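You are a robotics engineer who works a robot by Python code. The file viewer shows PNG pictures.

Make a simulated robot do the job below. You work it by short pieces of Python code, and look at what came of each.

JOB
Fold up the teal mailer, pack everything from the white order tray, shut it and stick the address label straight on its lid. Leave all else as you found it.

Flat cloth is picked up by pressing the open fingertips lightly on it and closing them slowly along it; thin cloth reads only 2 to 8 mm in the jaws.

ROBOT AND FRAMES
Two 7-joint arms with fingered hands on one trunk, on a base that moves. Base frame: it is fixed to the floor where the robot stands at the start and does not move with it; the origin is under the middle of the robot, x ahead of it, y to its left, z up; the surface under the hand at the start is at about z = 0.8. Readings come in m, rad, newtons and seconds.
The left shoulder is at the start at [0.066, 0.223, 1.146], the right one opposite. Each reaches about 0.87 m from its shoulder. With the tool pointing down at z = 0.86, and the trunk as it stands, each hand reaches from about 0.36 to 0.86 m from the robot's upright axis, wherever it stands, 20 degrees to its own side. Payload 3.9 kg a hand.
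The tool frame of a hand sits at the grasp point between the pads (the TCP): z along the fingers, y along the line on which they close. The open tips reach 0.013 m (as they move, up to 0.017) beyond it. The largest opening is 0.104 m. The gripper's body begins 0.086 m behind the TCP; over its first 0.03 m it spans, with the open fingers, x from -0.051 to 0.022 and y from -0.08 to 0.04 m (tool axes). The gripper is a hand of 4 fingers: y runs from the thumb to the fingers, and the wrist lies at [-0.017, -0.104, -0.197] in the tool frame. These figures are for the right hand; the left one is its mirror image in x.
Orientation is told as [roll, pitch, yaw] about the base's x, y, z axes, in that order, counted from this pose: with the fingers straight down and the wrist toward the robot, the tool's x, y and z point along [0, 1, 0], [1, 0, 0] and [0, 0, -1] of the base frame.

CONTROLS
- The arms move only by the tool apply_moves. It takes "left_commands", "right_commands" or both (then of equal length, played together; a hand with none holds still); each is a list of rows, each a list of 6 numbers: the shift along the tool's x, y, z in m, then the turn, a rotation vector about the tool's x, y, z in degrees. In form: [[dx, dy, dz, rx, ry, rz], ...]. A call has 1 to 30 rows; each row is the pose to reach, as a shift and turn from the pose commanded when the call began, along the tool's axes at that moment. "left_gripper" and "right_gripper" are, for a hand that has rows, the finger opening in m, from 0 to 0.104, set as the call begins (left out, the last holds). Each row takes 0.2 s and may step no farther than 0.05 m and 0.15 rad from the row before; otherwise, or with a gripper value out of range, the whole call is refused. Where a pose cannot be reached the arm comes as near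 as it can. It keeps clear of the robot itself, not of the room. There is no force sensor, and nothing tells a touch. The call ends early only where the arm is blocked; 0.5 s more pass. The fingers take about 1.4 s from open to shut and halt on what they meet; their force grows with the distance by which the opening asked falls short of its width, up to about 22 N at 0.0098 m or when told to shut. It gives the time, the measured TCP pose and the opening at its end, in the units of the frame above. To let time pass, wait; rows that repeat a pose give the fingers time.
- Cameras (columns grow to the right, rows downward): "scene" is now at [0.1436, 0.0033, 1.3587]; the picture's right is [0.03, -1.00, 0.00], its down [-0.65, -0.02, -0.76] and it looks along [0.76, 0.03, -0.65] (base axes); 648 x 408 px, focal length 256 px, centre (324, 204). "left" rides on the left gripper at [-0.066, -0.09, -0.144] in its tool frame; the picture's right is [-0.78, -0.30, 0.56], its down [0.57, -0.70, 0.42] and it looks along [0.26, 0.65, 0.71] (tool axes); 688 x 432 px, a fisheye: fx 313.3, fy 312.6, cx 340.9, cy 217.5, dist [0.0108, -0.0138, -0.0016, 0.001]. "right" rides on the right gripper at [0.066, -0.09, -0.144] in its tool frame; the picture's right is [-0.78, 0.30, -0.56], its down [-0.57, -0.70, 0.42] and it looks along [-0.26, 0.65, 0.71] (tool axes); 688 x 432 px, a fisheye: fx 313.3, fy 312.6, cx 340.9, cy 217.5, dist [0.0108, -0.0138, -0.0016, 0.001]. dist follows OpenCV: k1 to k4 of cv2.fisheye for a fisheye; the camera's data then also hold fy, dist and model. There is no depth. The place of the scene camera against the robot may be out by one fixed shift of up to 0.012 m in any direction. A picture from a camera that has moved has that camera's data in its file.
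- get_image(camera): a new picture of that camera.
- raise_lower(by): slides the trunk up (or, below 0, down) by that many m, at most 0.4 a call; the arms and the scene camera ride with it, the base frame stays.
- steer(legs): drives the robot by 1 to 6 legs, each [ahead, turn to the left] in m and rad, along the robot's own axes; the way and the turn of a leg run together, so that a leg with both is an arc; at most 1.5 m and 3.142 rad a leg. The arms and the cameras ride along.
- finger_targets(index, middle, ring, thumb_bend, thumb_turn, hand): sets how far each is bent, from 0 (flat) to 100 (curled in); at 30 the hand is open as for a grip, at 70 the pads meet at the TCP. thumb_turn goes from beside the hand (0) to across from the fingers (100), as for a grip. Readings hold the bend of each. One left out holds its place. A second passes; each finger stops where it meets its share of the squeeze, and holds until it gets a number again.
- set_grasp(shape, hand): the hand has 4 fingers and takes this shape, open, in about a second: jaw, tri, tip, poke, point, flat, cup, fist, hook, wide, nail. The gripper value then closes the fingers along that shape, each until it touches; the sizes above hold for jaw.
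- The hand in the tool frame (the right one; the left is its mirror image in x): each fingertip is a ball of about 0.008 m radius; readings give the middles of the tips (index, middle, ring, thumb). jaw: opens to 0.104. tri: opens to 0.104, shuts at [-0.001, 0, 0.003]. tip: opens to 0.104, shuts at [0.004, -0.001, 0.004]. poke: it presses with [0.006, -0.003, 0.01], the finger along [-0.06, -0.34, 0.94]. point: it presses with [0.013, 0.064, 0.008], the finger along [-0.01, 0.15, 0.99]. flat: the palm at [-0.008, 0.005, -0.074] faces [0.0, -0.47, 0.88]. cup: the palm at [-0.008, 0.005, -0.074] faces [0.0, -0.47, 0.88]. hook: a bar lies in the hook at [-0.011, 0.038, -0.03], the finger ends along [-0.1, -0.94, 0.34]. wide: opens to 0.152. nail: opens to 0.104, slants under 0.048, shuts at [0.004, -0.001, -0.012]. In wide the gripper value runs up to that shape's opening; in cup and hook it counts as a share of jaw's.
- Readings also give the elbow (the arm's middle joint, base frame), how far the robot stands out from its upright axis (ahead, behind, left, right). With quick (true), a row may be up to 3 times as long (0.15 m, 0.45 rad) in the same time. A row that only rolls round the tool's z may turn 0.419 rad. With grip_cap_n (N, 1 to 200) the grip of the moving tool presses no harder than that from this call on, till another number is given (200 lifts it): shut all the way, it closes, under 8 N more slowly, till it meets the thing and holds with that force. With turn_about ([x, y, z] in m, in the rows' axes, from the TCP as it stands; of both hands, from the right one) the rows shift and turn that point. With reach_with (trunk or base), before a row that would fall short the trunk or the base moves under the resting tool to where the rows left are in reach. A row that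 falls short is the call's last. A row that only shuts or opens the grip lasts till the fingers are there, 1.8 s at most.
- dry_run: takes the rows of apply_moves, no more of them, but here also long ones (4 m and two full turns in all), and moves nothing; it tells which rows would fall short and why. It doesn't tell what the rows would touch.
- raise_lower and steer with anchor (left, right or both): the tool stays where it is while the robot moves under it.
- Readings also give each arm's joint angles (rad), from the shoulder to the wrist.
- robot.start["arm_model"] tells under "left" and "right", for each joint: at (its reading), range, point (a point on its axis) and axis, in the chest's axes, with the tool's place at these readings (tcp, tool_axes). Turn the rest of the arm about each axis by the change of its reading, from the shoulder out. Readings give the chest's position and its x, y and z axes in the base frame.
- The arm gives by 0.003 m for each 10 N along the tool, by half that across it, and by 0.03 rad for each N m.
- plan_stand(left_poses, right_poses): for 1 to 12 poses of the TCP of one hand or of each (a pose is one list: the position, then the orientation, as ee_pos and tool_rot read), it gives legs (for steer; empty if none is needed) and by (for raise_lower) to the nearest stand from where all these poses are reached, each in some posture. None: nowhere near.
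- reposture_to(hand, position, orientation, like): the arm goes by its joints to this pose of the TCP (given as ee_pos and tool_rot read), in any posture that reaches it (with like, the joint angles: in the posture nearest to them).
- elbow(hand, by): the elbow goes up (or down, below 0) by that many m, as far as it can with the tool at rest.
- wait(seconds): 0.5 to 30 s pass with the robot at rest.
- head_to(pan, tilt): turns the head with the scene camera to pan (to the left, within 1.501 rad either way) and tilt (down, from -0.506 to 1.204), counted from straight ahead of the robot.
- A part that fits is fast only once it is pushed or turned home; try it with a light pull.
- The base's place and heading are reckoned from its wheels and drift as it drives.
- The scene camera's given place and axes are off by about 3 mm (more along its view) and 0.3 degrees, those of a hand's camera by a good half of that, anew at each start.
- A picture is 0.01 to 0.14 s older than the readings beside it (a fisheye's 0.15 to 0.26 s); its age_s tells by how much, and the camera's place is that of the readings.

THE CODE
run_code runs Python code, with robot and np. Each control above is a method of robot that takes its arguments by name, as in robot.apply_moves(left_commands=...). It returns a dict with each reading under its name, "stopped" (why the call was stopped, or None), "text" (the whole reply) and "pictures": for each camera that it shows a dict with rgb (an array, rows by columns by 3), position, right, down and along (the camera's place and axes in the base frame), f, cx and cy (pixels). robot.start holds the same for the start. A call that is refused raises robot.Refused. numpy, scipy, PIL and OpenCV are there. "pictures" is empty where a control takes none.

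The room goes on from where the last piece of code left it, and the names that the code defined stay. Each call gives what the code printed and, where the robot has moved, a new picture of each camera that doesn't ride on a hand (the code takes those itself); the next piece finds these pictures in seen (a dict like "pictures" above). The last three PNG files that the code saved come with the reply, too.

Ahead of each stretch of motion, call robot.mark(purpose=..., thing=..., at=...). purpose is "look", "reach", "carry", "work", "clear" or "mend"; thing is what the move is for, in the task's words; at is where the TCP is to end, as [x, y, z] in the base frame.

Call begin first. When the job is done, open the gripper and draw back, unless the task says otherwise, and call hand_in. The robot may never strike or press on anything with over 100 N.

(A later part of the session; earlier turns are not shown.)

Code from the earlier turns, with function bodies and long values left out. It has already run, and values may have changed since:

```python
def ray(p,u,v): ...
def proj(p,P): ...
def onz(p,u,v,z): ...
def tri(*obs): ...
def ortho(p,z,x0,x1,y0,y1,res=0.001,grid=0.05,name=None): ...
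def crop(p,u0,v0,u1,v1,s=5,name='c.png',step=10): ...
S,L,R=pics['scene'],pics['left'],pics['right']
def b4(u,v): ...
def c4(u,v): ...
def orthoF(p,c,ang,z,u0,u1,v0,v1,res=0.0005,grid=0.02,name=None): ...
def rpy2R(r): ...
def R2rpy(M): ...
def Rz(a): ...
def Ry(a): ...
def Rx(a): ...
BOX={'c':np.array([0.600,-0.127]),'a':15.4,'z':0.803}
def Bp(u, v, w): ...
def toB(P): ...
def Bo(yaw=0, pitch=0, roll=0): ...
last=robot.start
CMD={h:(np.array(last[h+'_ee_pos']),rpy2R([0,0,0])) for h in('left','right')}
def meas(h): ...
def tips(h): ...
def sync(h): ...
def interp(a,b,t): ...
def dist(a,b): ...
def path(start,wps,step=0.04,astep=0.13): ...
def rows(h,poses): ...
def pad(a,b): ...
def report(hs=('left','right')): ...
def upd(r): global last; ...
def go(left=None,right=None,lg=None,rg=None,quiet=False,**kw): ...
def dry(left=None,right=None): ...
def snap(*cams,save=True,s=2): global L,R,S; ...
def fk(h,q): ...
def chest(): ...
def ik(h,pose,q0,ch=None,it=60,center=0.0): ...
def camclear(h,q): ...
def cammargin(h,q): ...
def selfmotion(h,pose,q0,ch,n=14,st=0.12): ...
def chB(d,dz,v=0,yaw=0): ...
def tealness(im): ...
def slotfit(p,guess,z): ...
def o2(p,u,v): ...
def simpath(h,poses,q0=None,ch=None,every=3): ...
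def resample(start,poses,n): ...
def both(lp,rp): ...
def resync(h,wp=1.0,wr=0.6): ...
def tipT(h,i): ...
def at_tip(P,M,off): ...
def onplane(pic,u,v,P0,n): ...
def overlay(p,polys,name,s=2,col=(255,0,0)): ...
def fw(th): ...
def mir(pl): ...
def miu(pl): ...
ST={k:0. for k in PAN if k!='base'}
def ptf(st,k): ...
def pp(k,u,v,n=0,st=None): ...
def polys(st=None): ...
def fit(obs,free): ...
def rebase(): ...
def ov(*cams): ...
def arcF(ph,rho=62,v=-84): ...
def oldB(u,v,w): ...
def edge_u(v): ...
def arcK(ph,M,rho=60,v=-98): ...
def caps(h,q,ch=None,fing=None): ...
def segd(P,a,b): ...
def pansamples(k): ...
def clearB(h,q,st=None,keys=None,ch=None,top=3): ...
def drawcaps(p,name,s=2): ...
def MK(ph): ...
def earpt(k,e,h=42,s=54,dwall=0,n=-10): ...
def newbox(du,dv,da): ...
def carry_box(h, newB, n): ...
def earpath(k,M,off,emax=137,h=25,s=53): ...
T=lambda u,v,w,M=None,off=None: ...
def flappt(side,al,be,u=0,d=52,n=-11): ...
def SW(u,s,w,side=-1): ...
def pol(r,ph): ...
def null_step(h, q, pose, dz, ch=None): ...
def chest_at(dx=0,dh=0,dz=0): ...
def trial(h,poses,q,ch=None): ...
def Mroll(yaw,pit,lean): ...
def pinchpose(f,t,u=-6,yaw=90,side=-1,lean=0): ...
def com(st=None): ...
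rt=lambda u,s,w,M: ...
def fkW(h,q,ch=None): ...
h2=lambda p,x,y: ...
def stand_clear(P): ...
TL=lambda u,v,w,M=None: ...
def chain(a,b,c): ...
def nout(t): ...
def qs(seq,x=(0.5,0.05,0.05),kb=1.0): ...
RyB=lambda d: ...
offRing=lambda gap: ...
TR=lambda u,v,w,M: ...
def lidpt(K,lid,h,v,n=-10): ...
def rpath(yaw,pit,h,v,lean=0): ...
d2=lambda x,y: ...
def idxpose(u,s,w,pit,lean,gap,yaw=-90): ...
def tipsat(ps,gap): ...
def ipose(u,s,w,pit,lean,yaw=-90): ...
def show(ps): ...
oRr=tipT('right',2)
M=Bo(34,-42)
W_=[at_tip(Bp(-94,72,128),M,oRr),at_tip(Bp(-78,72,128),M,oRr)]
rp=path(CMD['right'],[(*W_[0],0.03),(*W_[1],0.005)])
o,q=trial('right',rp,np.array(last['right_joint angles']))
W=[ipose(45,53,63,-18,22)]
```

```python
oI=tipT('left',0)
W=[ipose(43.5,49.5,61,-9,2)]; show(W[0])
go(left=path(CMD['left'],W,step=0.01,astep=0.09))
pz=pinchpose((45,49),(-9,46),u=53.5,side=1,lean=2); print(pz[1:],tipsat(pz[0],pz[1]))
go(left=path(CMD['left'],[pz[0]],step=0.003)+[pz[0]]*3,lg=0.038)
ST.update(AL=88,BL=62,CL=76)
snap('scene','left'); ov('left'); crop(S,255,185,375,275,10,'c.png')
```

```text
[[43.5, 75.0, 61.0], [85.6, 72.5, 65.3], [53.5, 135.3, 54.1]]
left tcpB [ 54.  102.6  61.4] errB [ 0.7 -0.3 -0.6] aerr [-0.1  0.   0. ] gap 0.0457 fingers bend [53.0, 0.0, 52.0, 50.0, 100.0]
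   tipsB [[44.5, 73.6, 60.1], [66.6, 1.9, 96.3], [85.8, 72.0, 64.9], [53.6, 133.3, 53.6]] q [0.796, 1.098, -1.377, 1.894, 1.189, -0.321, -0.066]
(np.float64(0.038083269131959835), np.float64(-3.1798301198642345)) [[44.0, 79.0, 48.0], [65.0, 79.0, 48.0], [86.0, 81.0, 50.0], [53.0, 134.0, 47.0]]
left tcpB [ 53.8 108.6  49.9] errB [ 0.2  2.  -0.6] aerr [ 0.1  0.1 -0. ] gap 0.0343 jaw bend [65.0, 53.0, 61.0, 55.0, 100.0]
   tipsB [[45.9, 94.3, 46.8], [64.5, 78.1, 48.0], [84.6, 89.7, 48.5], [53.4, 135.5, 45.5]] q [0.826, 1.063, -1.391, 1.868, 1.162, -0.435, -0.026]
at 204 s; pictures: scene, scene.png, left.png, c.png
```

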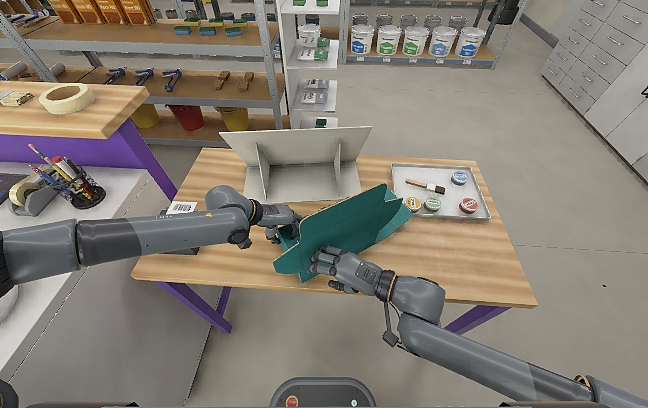

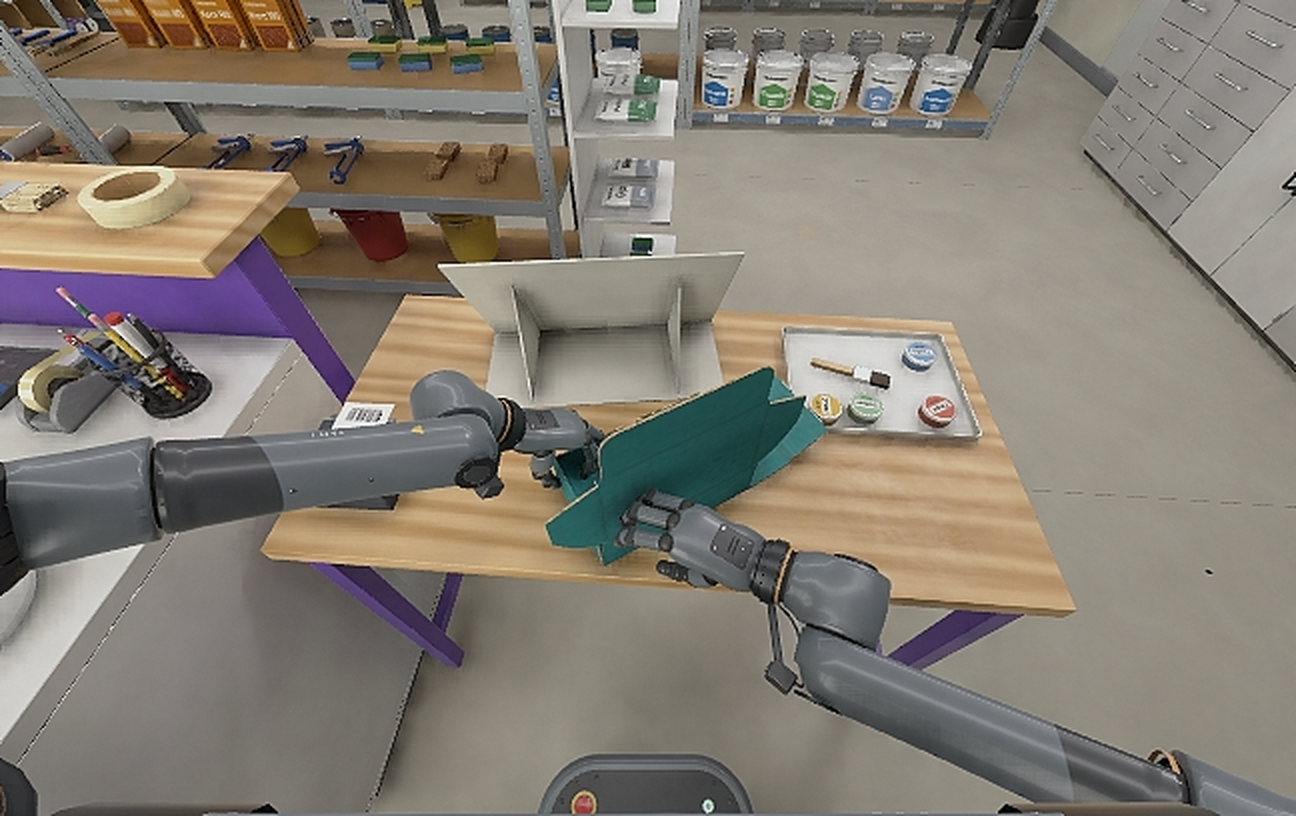

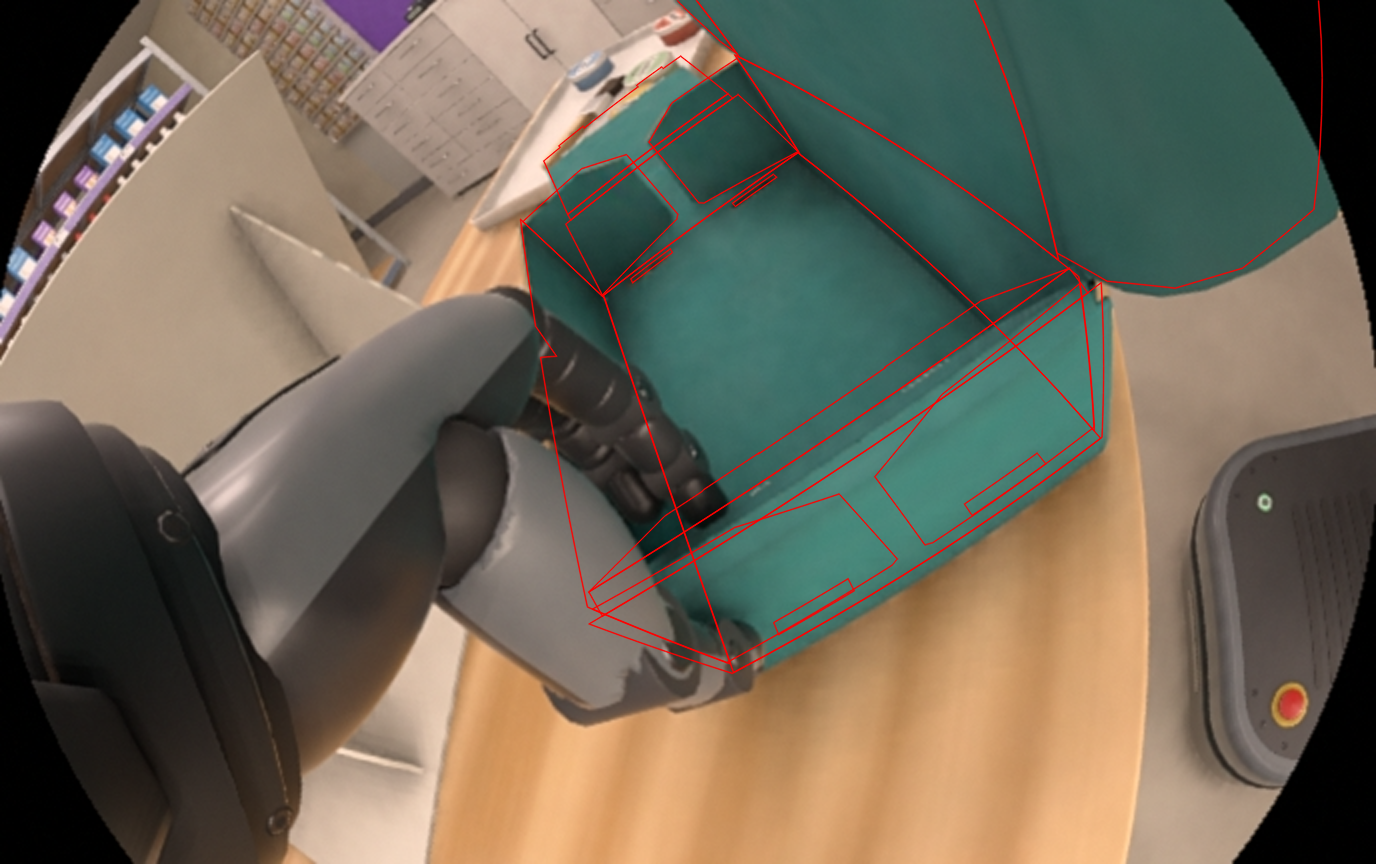

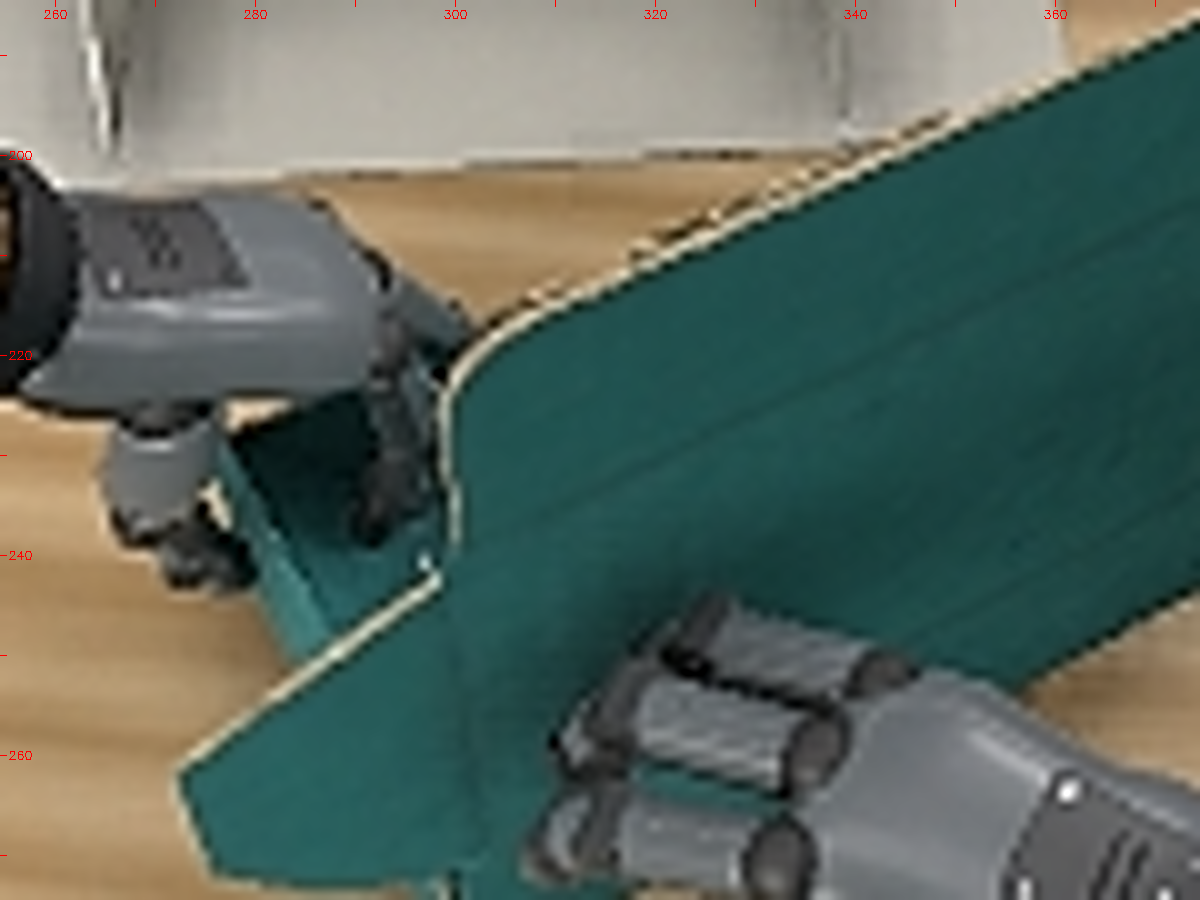

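```python
ST.update(dv=3); rebase()
pz=pinchpose((27,37),(-8.5,35),u=53,side=1,lean=2); print(pz[1:],tipsat(pz[0],pz[1]))
go(left=path(CMD['left'],[pz[0]],step=0.005),lg=0.022)
print([l for l in last['text'].split('\n') if ':' not in l or 'click' in l.lower()])
pz=pinchpose((16,30),(-8.5,28),u=53,side=1,lean=2)
go(left=path(CMD['left'],[pz[0]],step=0.003)+[pz[0]],lg=0.0)
print(last['text'])
ST.update(AL=90,BL=88,CL=88)
snap('scene','left'); ov('left'); crop(S,255,185,375,275,10,'c.png')
```

```text
{'c': array([ 0.61998269, -0.14226442]), 'a': 44.44583814293435, 'z': 0.8035}
(np.float64(0.019556293395122056), np.float64(-3.2245226065199075)) [[43.0, 97.0, 36.0], [64.0, 97.0, 36.0], [86.0, 99.0, 38.0], [53.0, 133.0, 36.0]]
left tcpB [ 53.9 111.9  43.6] errB [ 0.8 -3.5  4.6] aerr [-0.1 -0.2  0. ] gap 0.0191 jaw bend [69.0, 61.0, 68.0, 61.0, 100.0]
   tipsB [[46.7, 102.8, 40.4], [65.4, 91.0, 41.4], [83.3, 100.7, 43.7], [54.0, 129.1, 40.6]] q [0.81, 1.075, -1.396, 1.866, 1.168, -0.41, -0.049]
[]
left tcpB [ 52.7 118.3  37.6] errB [-0.4 -2.7  5.6] aerr [-0.1 -0.2  0.2] gap 0.0102 jaw bend [69.0, 69.0, 70.0, 63.0, 100.0]
   tipsB [[46.4, 112.1, 33.6], [64.2, 105.0, 37.6], [82.1, 112.7, 37.0], [52.8, 131.5, 35.8]] q [0.785, 1.086, -1.398, 1.862, 1.176, -0.363, -0.073]
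time: 206.7
left_ee_pos: [0.5748, -0.0209, 0.8411]
left_tool_rot: [-0.033, -0.085, -0.789]
left_finger_gap: 0.0102
left_shape: jaw
left_bend: [69.0, 69.0, 70.0, 63.0, 100.0]
left_fingertips: [[-0.0062, 0.0058, 0.0047], [0.0114, 0.0133, 0.0008], [0.0294, 0.0057, 0.0001], [0.0002, -0.0133, 0.0007]]
left_joint angles: [0.785, 1.086, -1.398, 1.862, 1.176, -0.363, -0.073]
left_elbow: [0.2396, 0.2273, 1.2037]
right_ee_pos: [0.4768, -0.1674, 0.9095]
right_tool_rot: [-0.004, -0.74, 1.367]
right_finger_gap: 0.0502
right_shape: wide
right_bend: [51.0, 51.0, 50.0, 50.0, 100.0]
right_fingertips: [[0.0101, 0.0334, 0.0042], [-0.011, 0.0325, 0.0039], [-0.0326, 0.0331, 0.0006], [-0.0004, -0.0338, 0.0021]]
right_joint angles: [-0.037, 0.935, -1.002, 2.1, 0.164, 0.126, 0.264]
right_elbow: [0.3066, -0.6683, 1.0965]
left joints allow a turn about the tool's z of: [0.0, -1.745]
trunk travel left (down, up): [-0.743, 0.197]
robot x, y, heading: [0.1122, -0.2641, 0.263]
stands out: [0.566, 0.241, 0.514, 0.517]
chest position: [0.1131, -0.2664, 1.29]
chest axes: [[0.9649, 0.2626, 0.0012], [-0.2626, 0.9649, 0.0004], [-0.0011, -0.0007, 1.0]]
head pan, tilt: [0.0, 0.901]
at 207 s; pictures: scene, scene.png, left.png, c.png
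```

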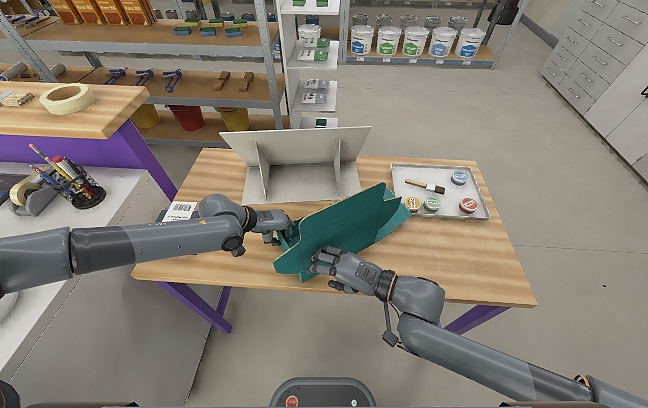

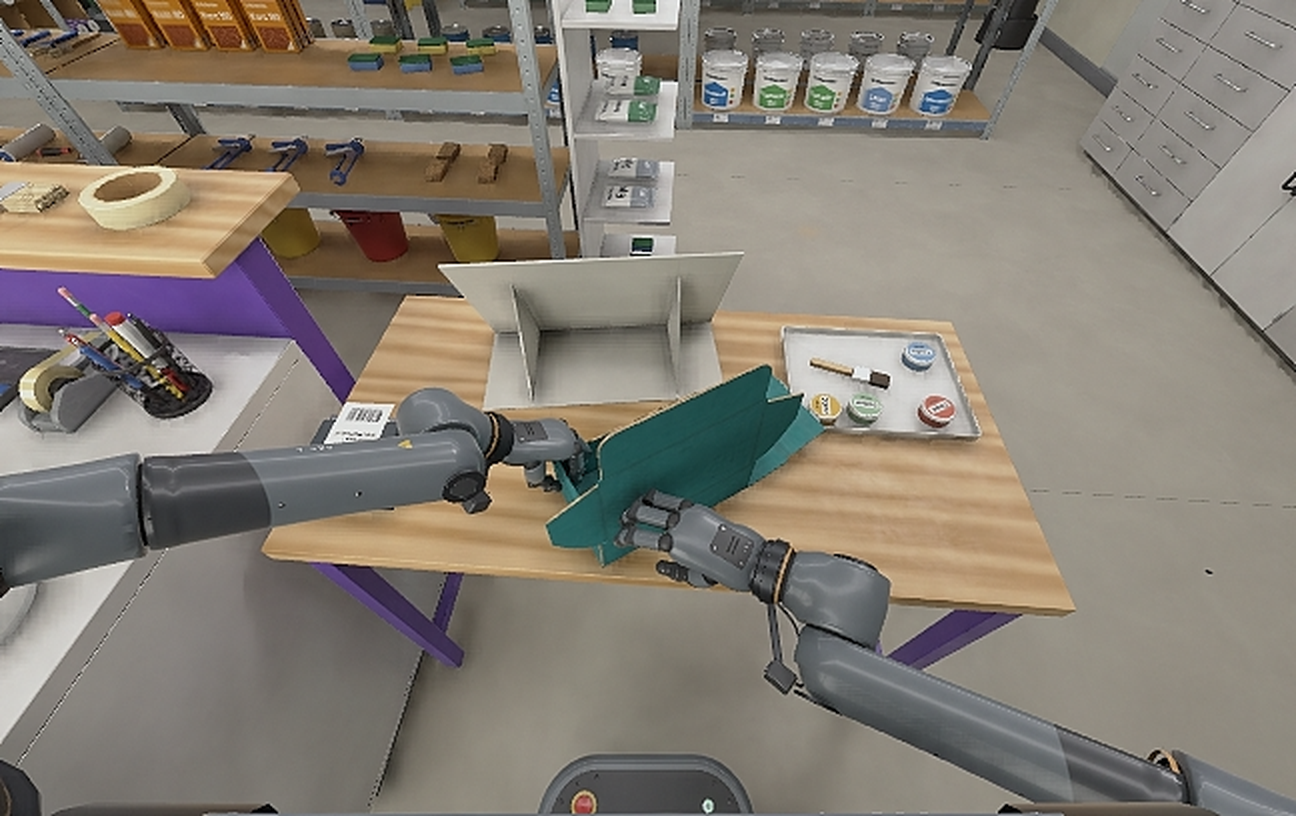

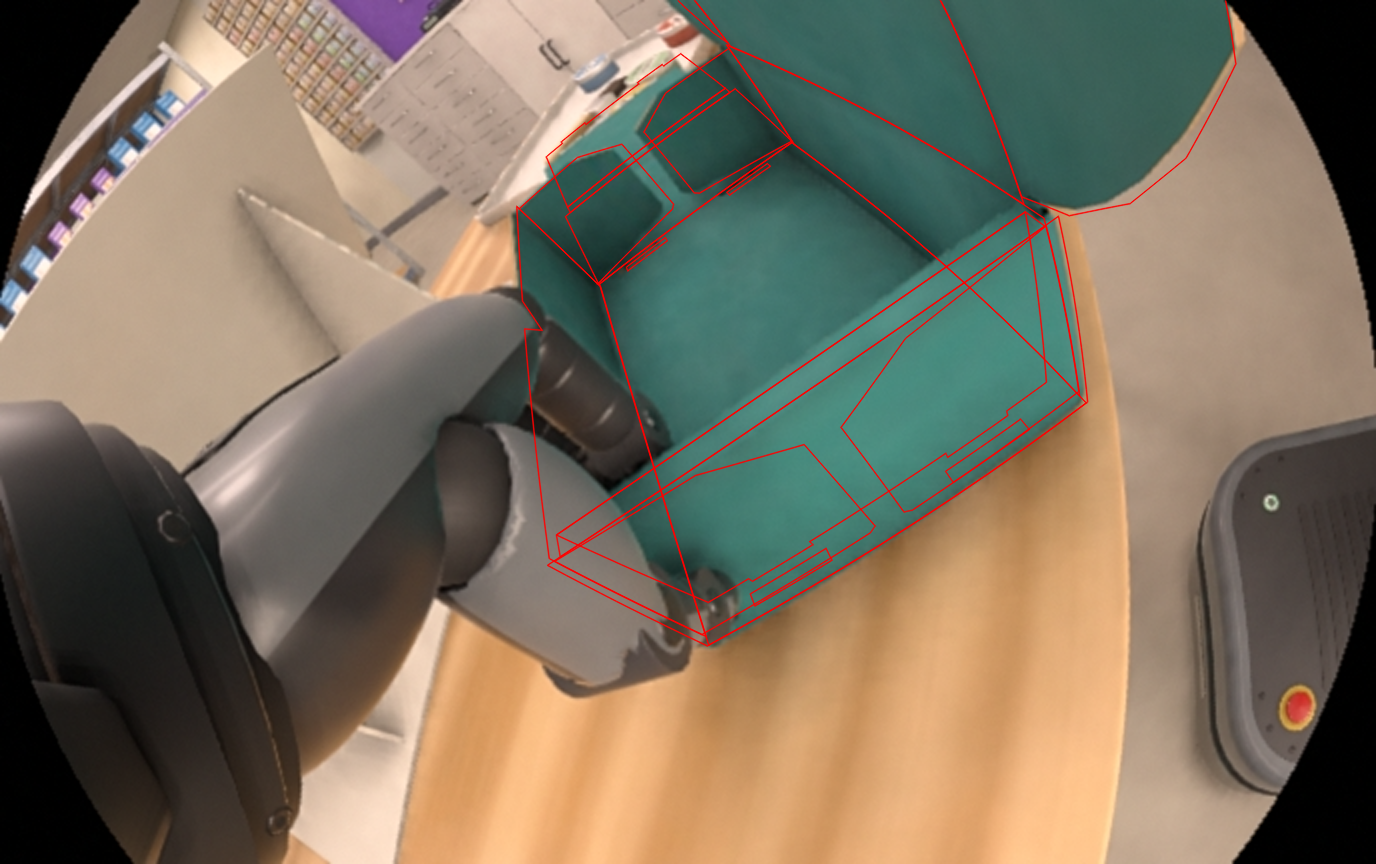

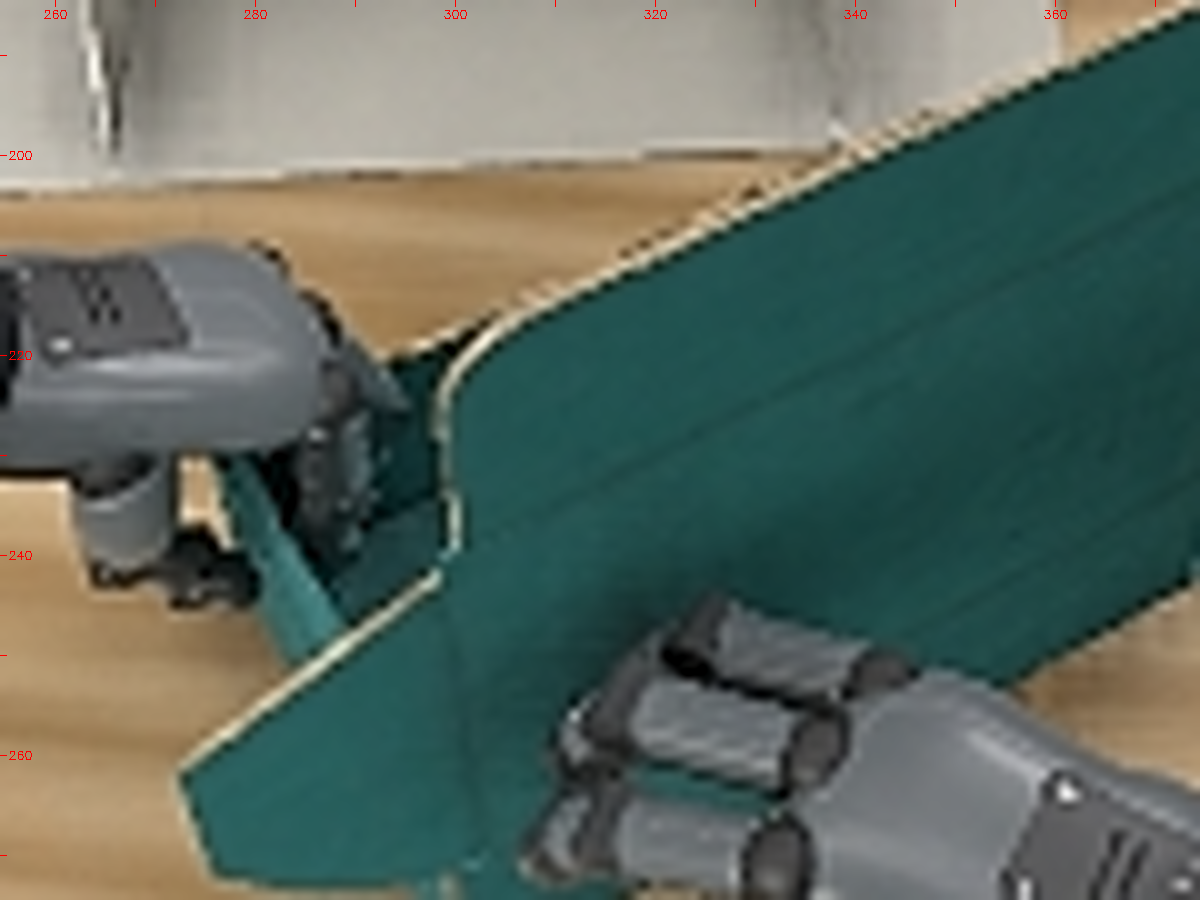

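```python
crop(L,460,80,560,160,11,'a.png')
print(robot.start['text'][:1500] if 'text' in robot.start else robot.start.keys())
```

```text
time: 0.0
left_ee_pos: [0.4945, 0.3514, 1.0142]
left_tool_rot: [0.001, 0.0, -0.001]
left_finger_gap: 0.1033
left_shape: jaw
left_bend: [30.0, 30.0, 30.0, 30.0, 98.0]
left_fingertips: [[-0.0119, 0.0596, 0.0031], [0.0105, 0.0598, 0.0042], [0.0357, 0.0602, -0.0003], [0.0005, -0.0589, 0.002]]
left_joint angles: [-0.173, 1.508, 0.312, 2.321, 1.21, -1.222, 0.733]
left_elbow: [0.0791, 0.5121, 1.1328]
right_ee_pos: [0.5194, -0.1491, 1.0737]
right_tool_rot: [0.0, 0.001, 0.0]
right_finger_gap: 0.1035
right_shape: jaw
right_bend: [30.0, 30.0, 30.0, 30.0, 98.0]
right_fingertips: [[0.0125, 0.0589, 0.0032], [-0.0112, 0.0603, 0.0044], [-0.035, 0.0597, -0.0003], [-0.0003, -0.0606, 0.0008]]
right_joint angles: [0.993, 1.134, -0.442, 2.0, -2.023, 1.684, -2.292]
right_elbow: [0.2725, -0.4421, 1.1323]
trunk travel left (down, up): [-0.598, 0.342]
robot x, y, heading: [0.0004, -0.0017, -0.002]
stands out: [0.597, 0.235, 0.582, 0.521]
chest position: [0.0003, 0.0003, 1.1463]
chest axes: [[1.0, 0.0, -0.0002], [0.0, 1.0, -0.0001], [0.0002, 0.0001, 1.0]]
head pan, tilt: [0.035, 0.714]
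at 207 s; pictures: a.png
```

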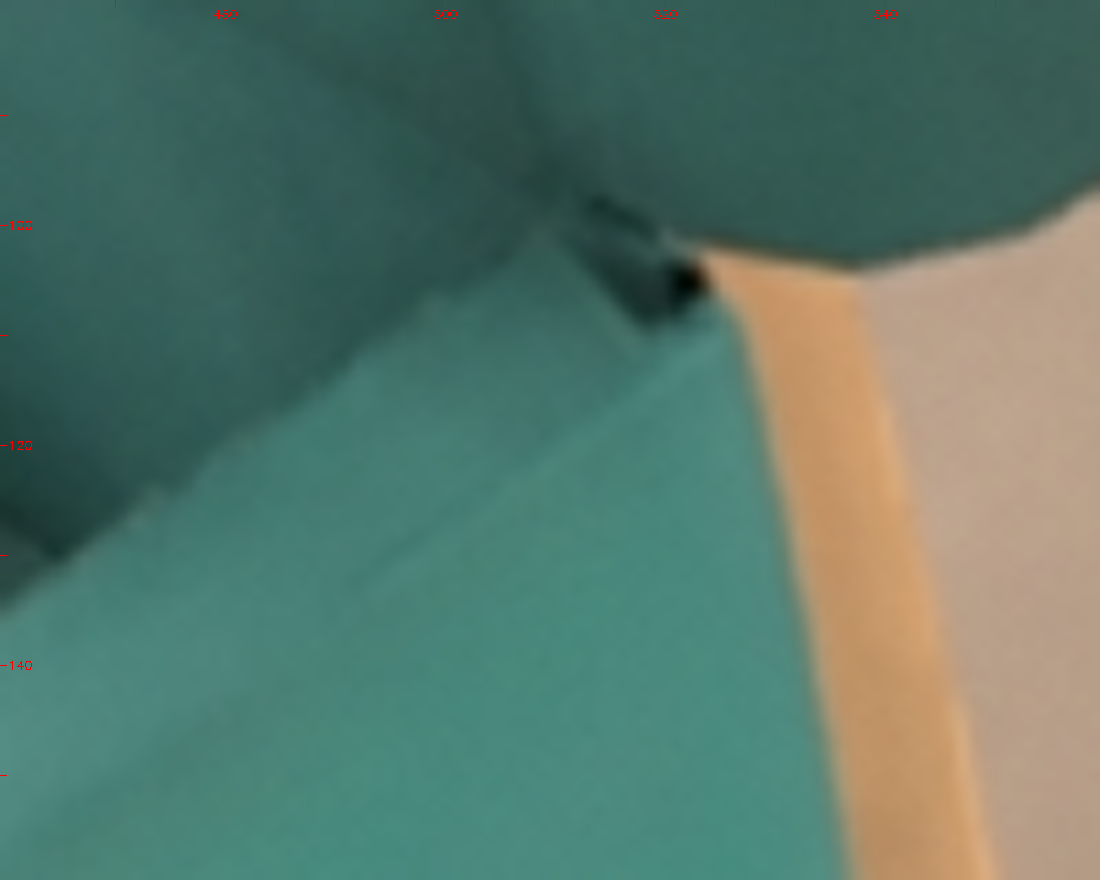

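```python
ST.update(AL=90,BL=90,CL=90,F=90,K=90,lid=1,AR=15,BR=0,CR=0,FL=90,KL=90)
BOX0=dict(BOX); qL0=np.array(last['left_joint angles']); qR0=np.array(last['right_joint angles'])
offPR=np.array([0.013,0.0619,0.0009])
def right_plan(pit0=-33,u0=-22):
    TRp=lambda u,s,w,pit,yaw=90: at_tip(SW(u,s,w),Bo(yaw,pit),offPR)
    app=[TRp(u0-20,-190,110,-20,80),TRp(u0,-178,40,pit0),TRp(u0,-168,14,pit0),TRp(u0,-140,14,pit0)]
    lift=[TRp(u0,*pol(138 if ph<50 else 135,ph),p_) for ph,p_ in [(18,pit0),(32,pit0),(46,pit0),(60,pit0),(76,-33)]]
    fold=[pinchpose(f,t,u=-8)[0] for f,t in [((8,134),(-74,70)),((43,120),(-44,69)),((50,96),(-20,60)),((49,65),(-13,49)),((39,48),(-10,43)),((16,30),(-8.5,28))]]
    return app,lift,fold
for c_,a_ in [((0.585,-0.16),5),((0.585,-0.16),-5),((0.575,-0.19),-3),((0.575,-0.19),-10)]:
    BOX.update(BOX0); start=(CMD['left'][0]+[0,0,0.005],CMD['left'][1]); keep=CMD['left']; CMD['left']=start
    lp=carry_box('left',dict(c=np.array(c_),a=a_,z=0.8035),10); CMD['left']=keep
    o,q=trial('left',lp,qL0); wr=lp[-1][0]+lp[-1][1]@np.array([0.017,-0.104,-0.197])
    print(c_,a_,'L cam',o[:,0].round()[::3],q.round(2),'lim %.2f'%o[:,2].min(),'wrist',wr.round(2),'stand %.3f'%stand_clear(wr),'edge',round(edge_u(-124)),round(edge_u(124)))
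    app,lift,fold=right_plan()
    o,q=trial('right',path(CMD['right'],app+lift+fold),qR0); print('   R cam',o[:,0].round().astype(int)[::2],'lim %.2f'%o[:,2].min(),'err %.3f'%o[:,1].max(),q.round(2))
BOX.update(BOX0)
```

```text
(0.585, -0.16) 5 L cam [15. 38. 36. 39.] [ 0.97  0.7  -1.24  1.23  2.03 -1.01 -1.37] lim 0.69 wrist [0.64 0.09 1.03] stand 0.118 edge -90 -115
   R cam [  1   2   4   6   9   2 -11  -8  -4   2   8  14  23  39  50] lim 0.39 err 0.000 [ 0.94  1.16 -1.73  1.63 -0.59  0.4   1.44]
(0.585, -0.16) -5 L cam [18. 38. 39. 43.] [ 1.04  0.51 -1.22  0.93  2.05 -1.2  -1.58] lim 0.71 wrist [0.68 0.07 1.03] stand 0.083 edge -71 -141
   R cam [ 1  1  1  1  1  5  0  3  6 12 15 19 26 42 55] lim 0.34 err 0.000 [ 0.94  1.21 -1.79  1.78 -0.57  0.17  1.54]
(0.575, -0.19) -3 L cam [16. 38. 37. 40.] [ 1.02  0.58 -1.25  1.12  2.02 -1.09 -1.45] lim 0.70 wrist [0.66 0.05 1.03] stand 0.109 edge -59 -119
   R cam [ 1  1  2  2  2  6 -4 -1  2  8 12 17 25 41 56] lim 0.34 err 0.000 [ 0.79  1.29 -1.64  1.78 -0.68  0.27  1.54]
(0.575, -0.19) -10 L cam [18. 37. 39. 44.] [ 1.07  0.43 -1.23  0.89  2.03 -1.23 -1.6 ] lim 0.71 wrist [0.69 0.03 1.03] stand 0.086 edge -45 -139
   R cam [ 1  1  1  1  1  3  3  5  7  9 12 15 21 37 48] lim 0.00 err 0.002 [ 0.85  1.32 -1.78  1.91 -0.46  0.06  1.41]
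at 207 s; pictures: none, as the robot has not moved
```

```python
NB=dict(c=np.array([0.58,-0.16]),a=-5.0,z=0.8035)
w1=(Bp(-170,45,120),CMD['right'][1])
BOX.update(NB); app,lift,fold=right_plan(); BOX.update(BOX0)
rp=path(CMD['right'],[w1,app[0]],step=0.045); print(len(rp))
start=(CMD['left'][0]+[0,0,0.005],CMD['left'][1]); keep=CMD['left']; CMD['left']=start
lp=carry_box('left',NB,10); CMD['left']=keep
n0=len(rp)-4
lp=[keep]*(n0-1)+[start]+lp; rp=rp+[rp[-1]]*(len(lp)-len(rp))
o,q=trial('right',rp,qR0); print(o[:,0].round(),o[:,2].min(),q.round(2))
robot.mark(purpose='carry',thing='mailer',at=lp[-1][0].round(3).tolist())
go(left=lp,right=rp)
r=upd(robot.set_grasp(shape='point',hand='right'))
snap('scene','left','right'); ov('scene','left','right')
```

```text
9
[1. 1. 1. 1. 1. 1. 1. 1. 1. 1. 1. 1. 1. 1. 1.] 0.30195818731459756 [-0.55  1.83 -0.64  1.97  0.39  0.72  0.36]
left tcpB [ 52.4 120.8  38. ] errB [-0.7 -0.2  1. ] aerr [-0.2 -0.1  0.1] gap 0.0083 jaw bend [69.0, 69.0, 71.0, 64.0, 100.0]
   tipsB [[45.6, 115.4, 33.9], [63.8, 107.5, 38.0], [81.8, 115.2, 37.4], [52.2, 135.3, 34.9]] q [1.014, 0.55, -1.187, 1.0, 2.016, -1.196, -1.548]
right tcpB [ -41.9 -375.4   89. ] errB [-2.6 -1.  -0.7] aerr [ 0.1 -0.  -0.1] gap 0.0502 wide bend [51.0, 51.0, 50.0, 50.0, 100.0]
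   tipsB [[-46.2, -341.3, 96.5], [-25.5, -345.9, 96.5], [-4.4, -350.3, 99.8], [-47.0, -406.0, 75.4]] q [-0.572, 1.829, -0.627, 1.972, 0.398, 0.716, 0.349]
at 212 s; pictures: scene, scene.png, left.png, right.png
```

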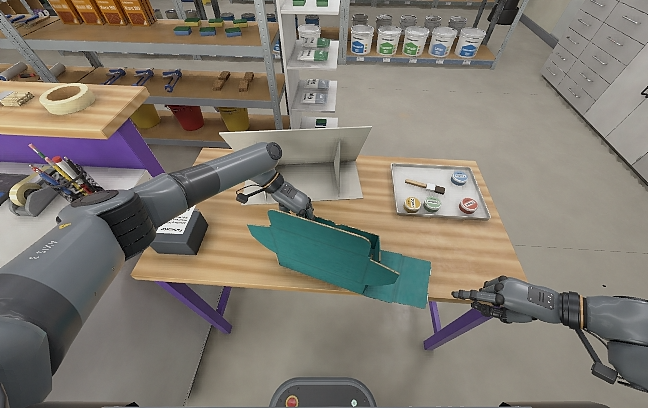

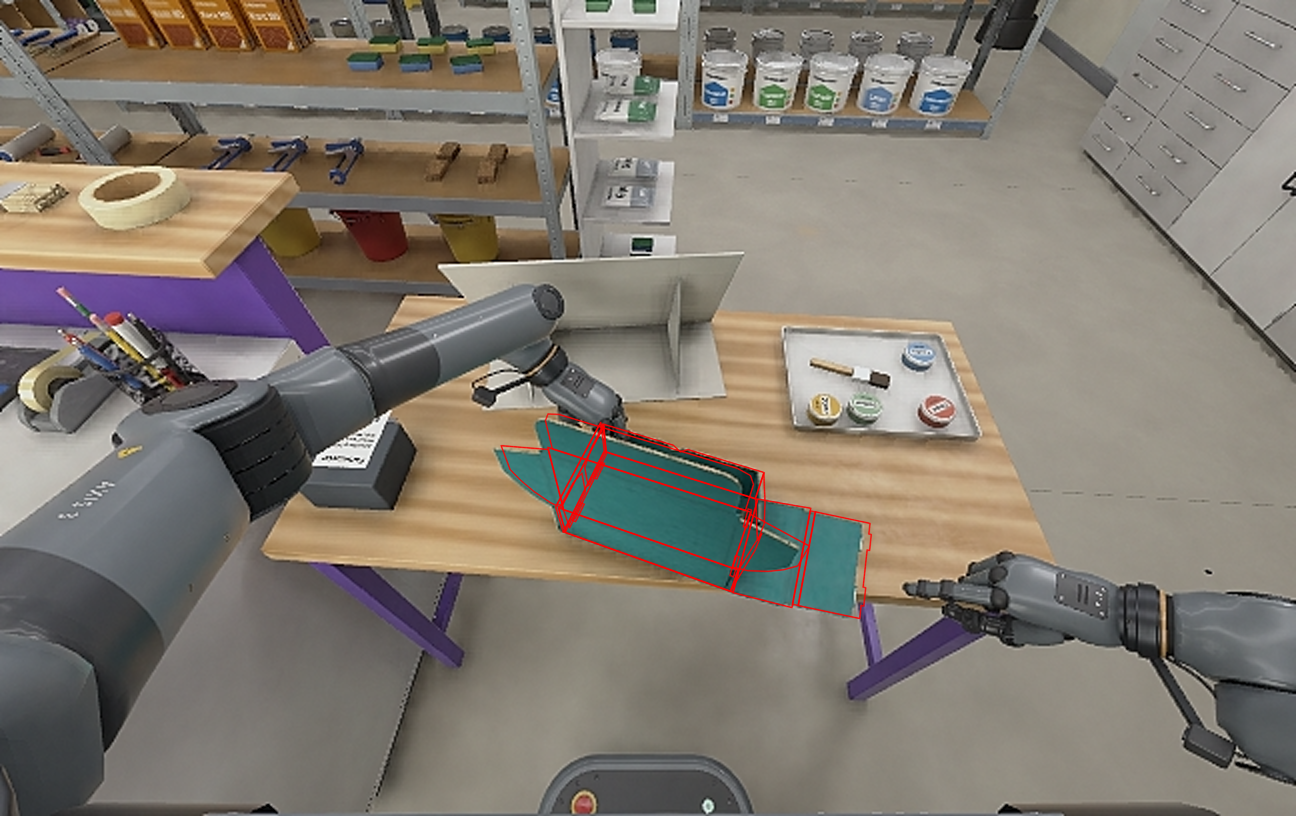

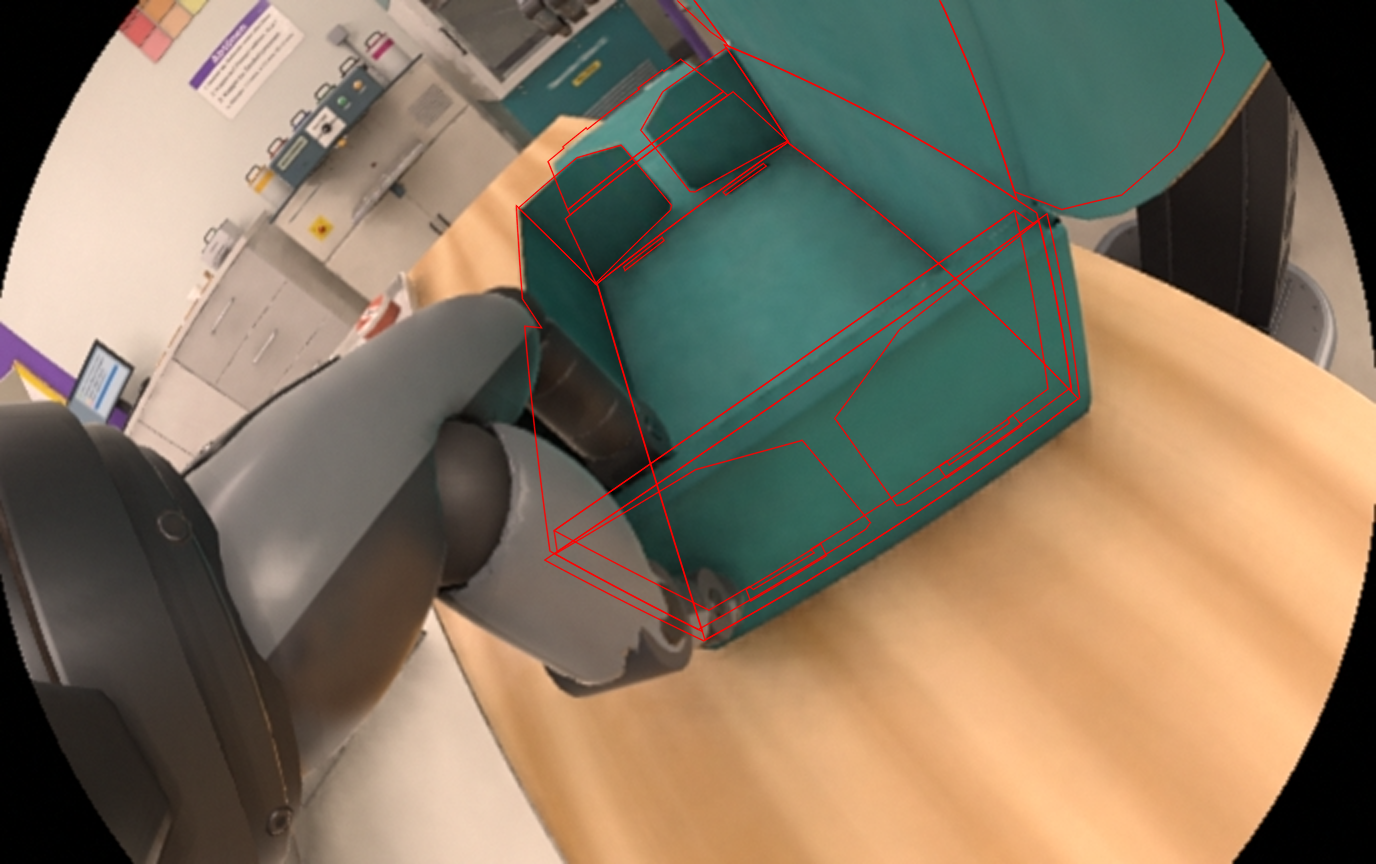

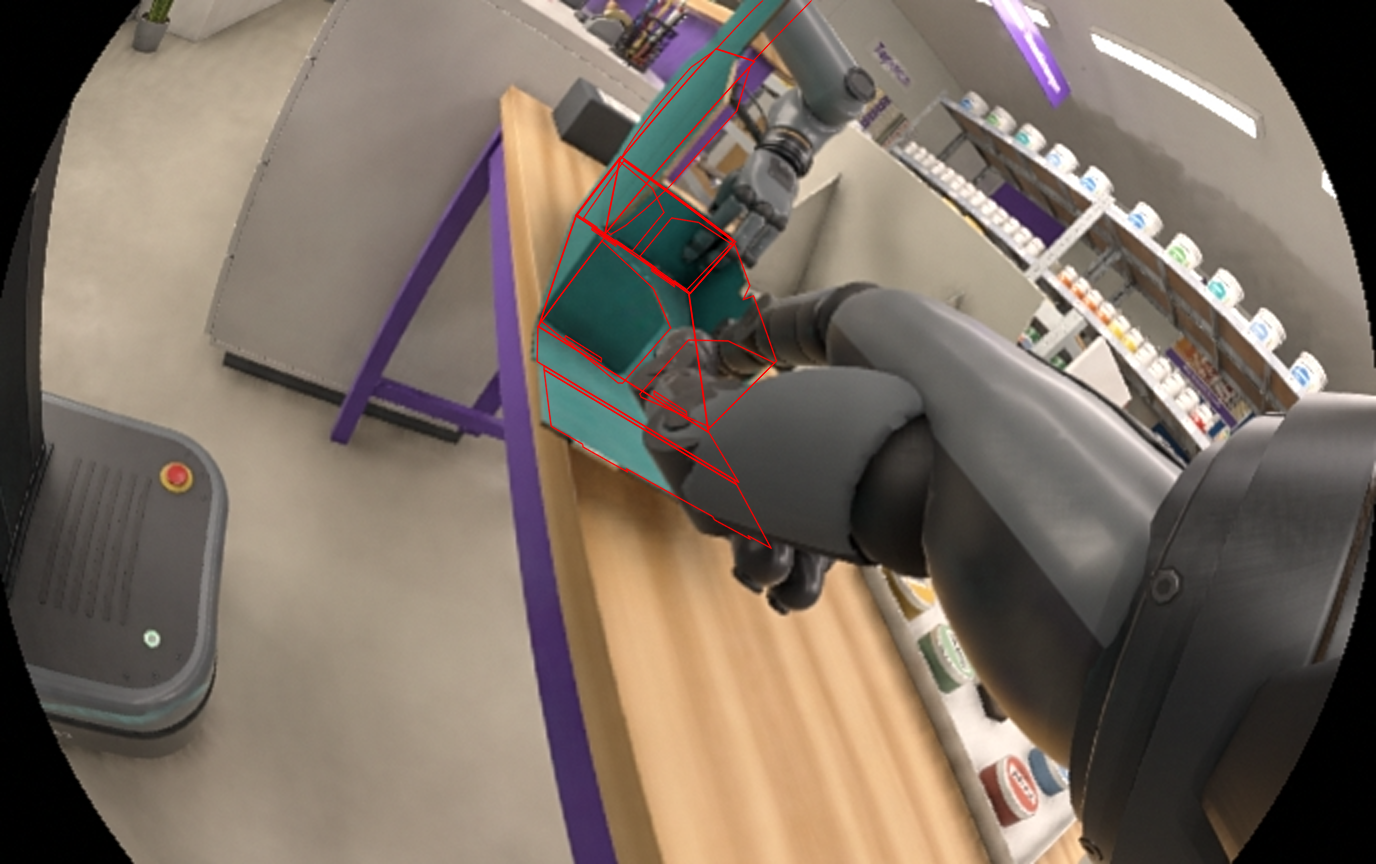

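```python
import inspect
snap('scene','left','right',save=True)
print(BOX, ST)
print(len(app),len(lift),len(fold))
```

```text
{'c': array([ 0.58, -0.16]), 'a': -5.0, 'z': 0.8035} {'F': 90, 'K': 90, 'FL': 90, 'FR': 75, 'KL': 90, 'KR': 75, 'lid': 1, 'T': 0.0, 'DL': 0.0, 'DR': 0.0, 'AL': 90, 'BL': 90, 'CL': 90, 'AR': 15, 'BR': 0, 'CR': 0, 'du': 0.0, 'dv': 0.0, 'dw': 0, 'da': 0.0, 'pit': 0, 'rol': 0}
4 5 6
at 212 s; pictures: scene.png, left.png, right.png
```

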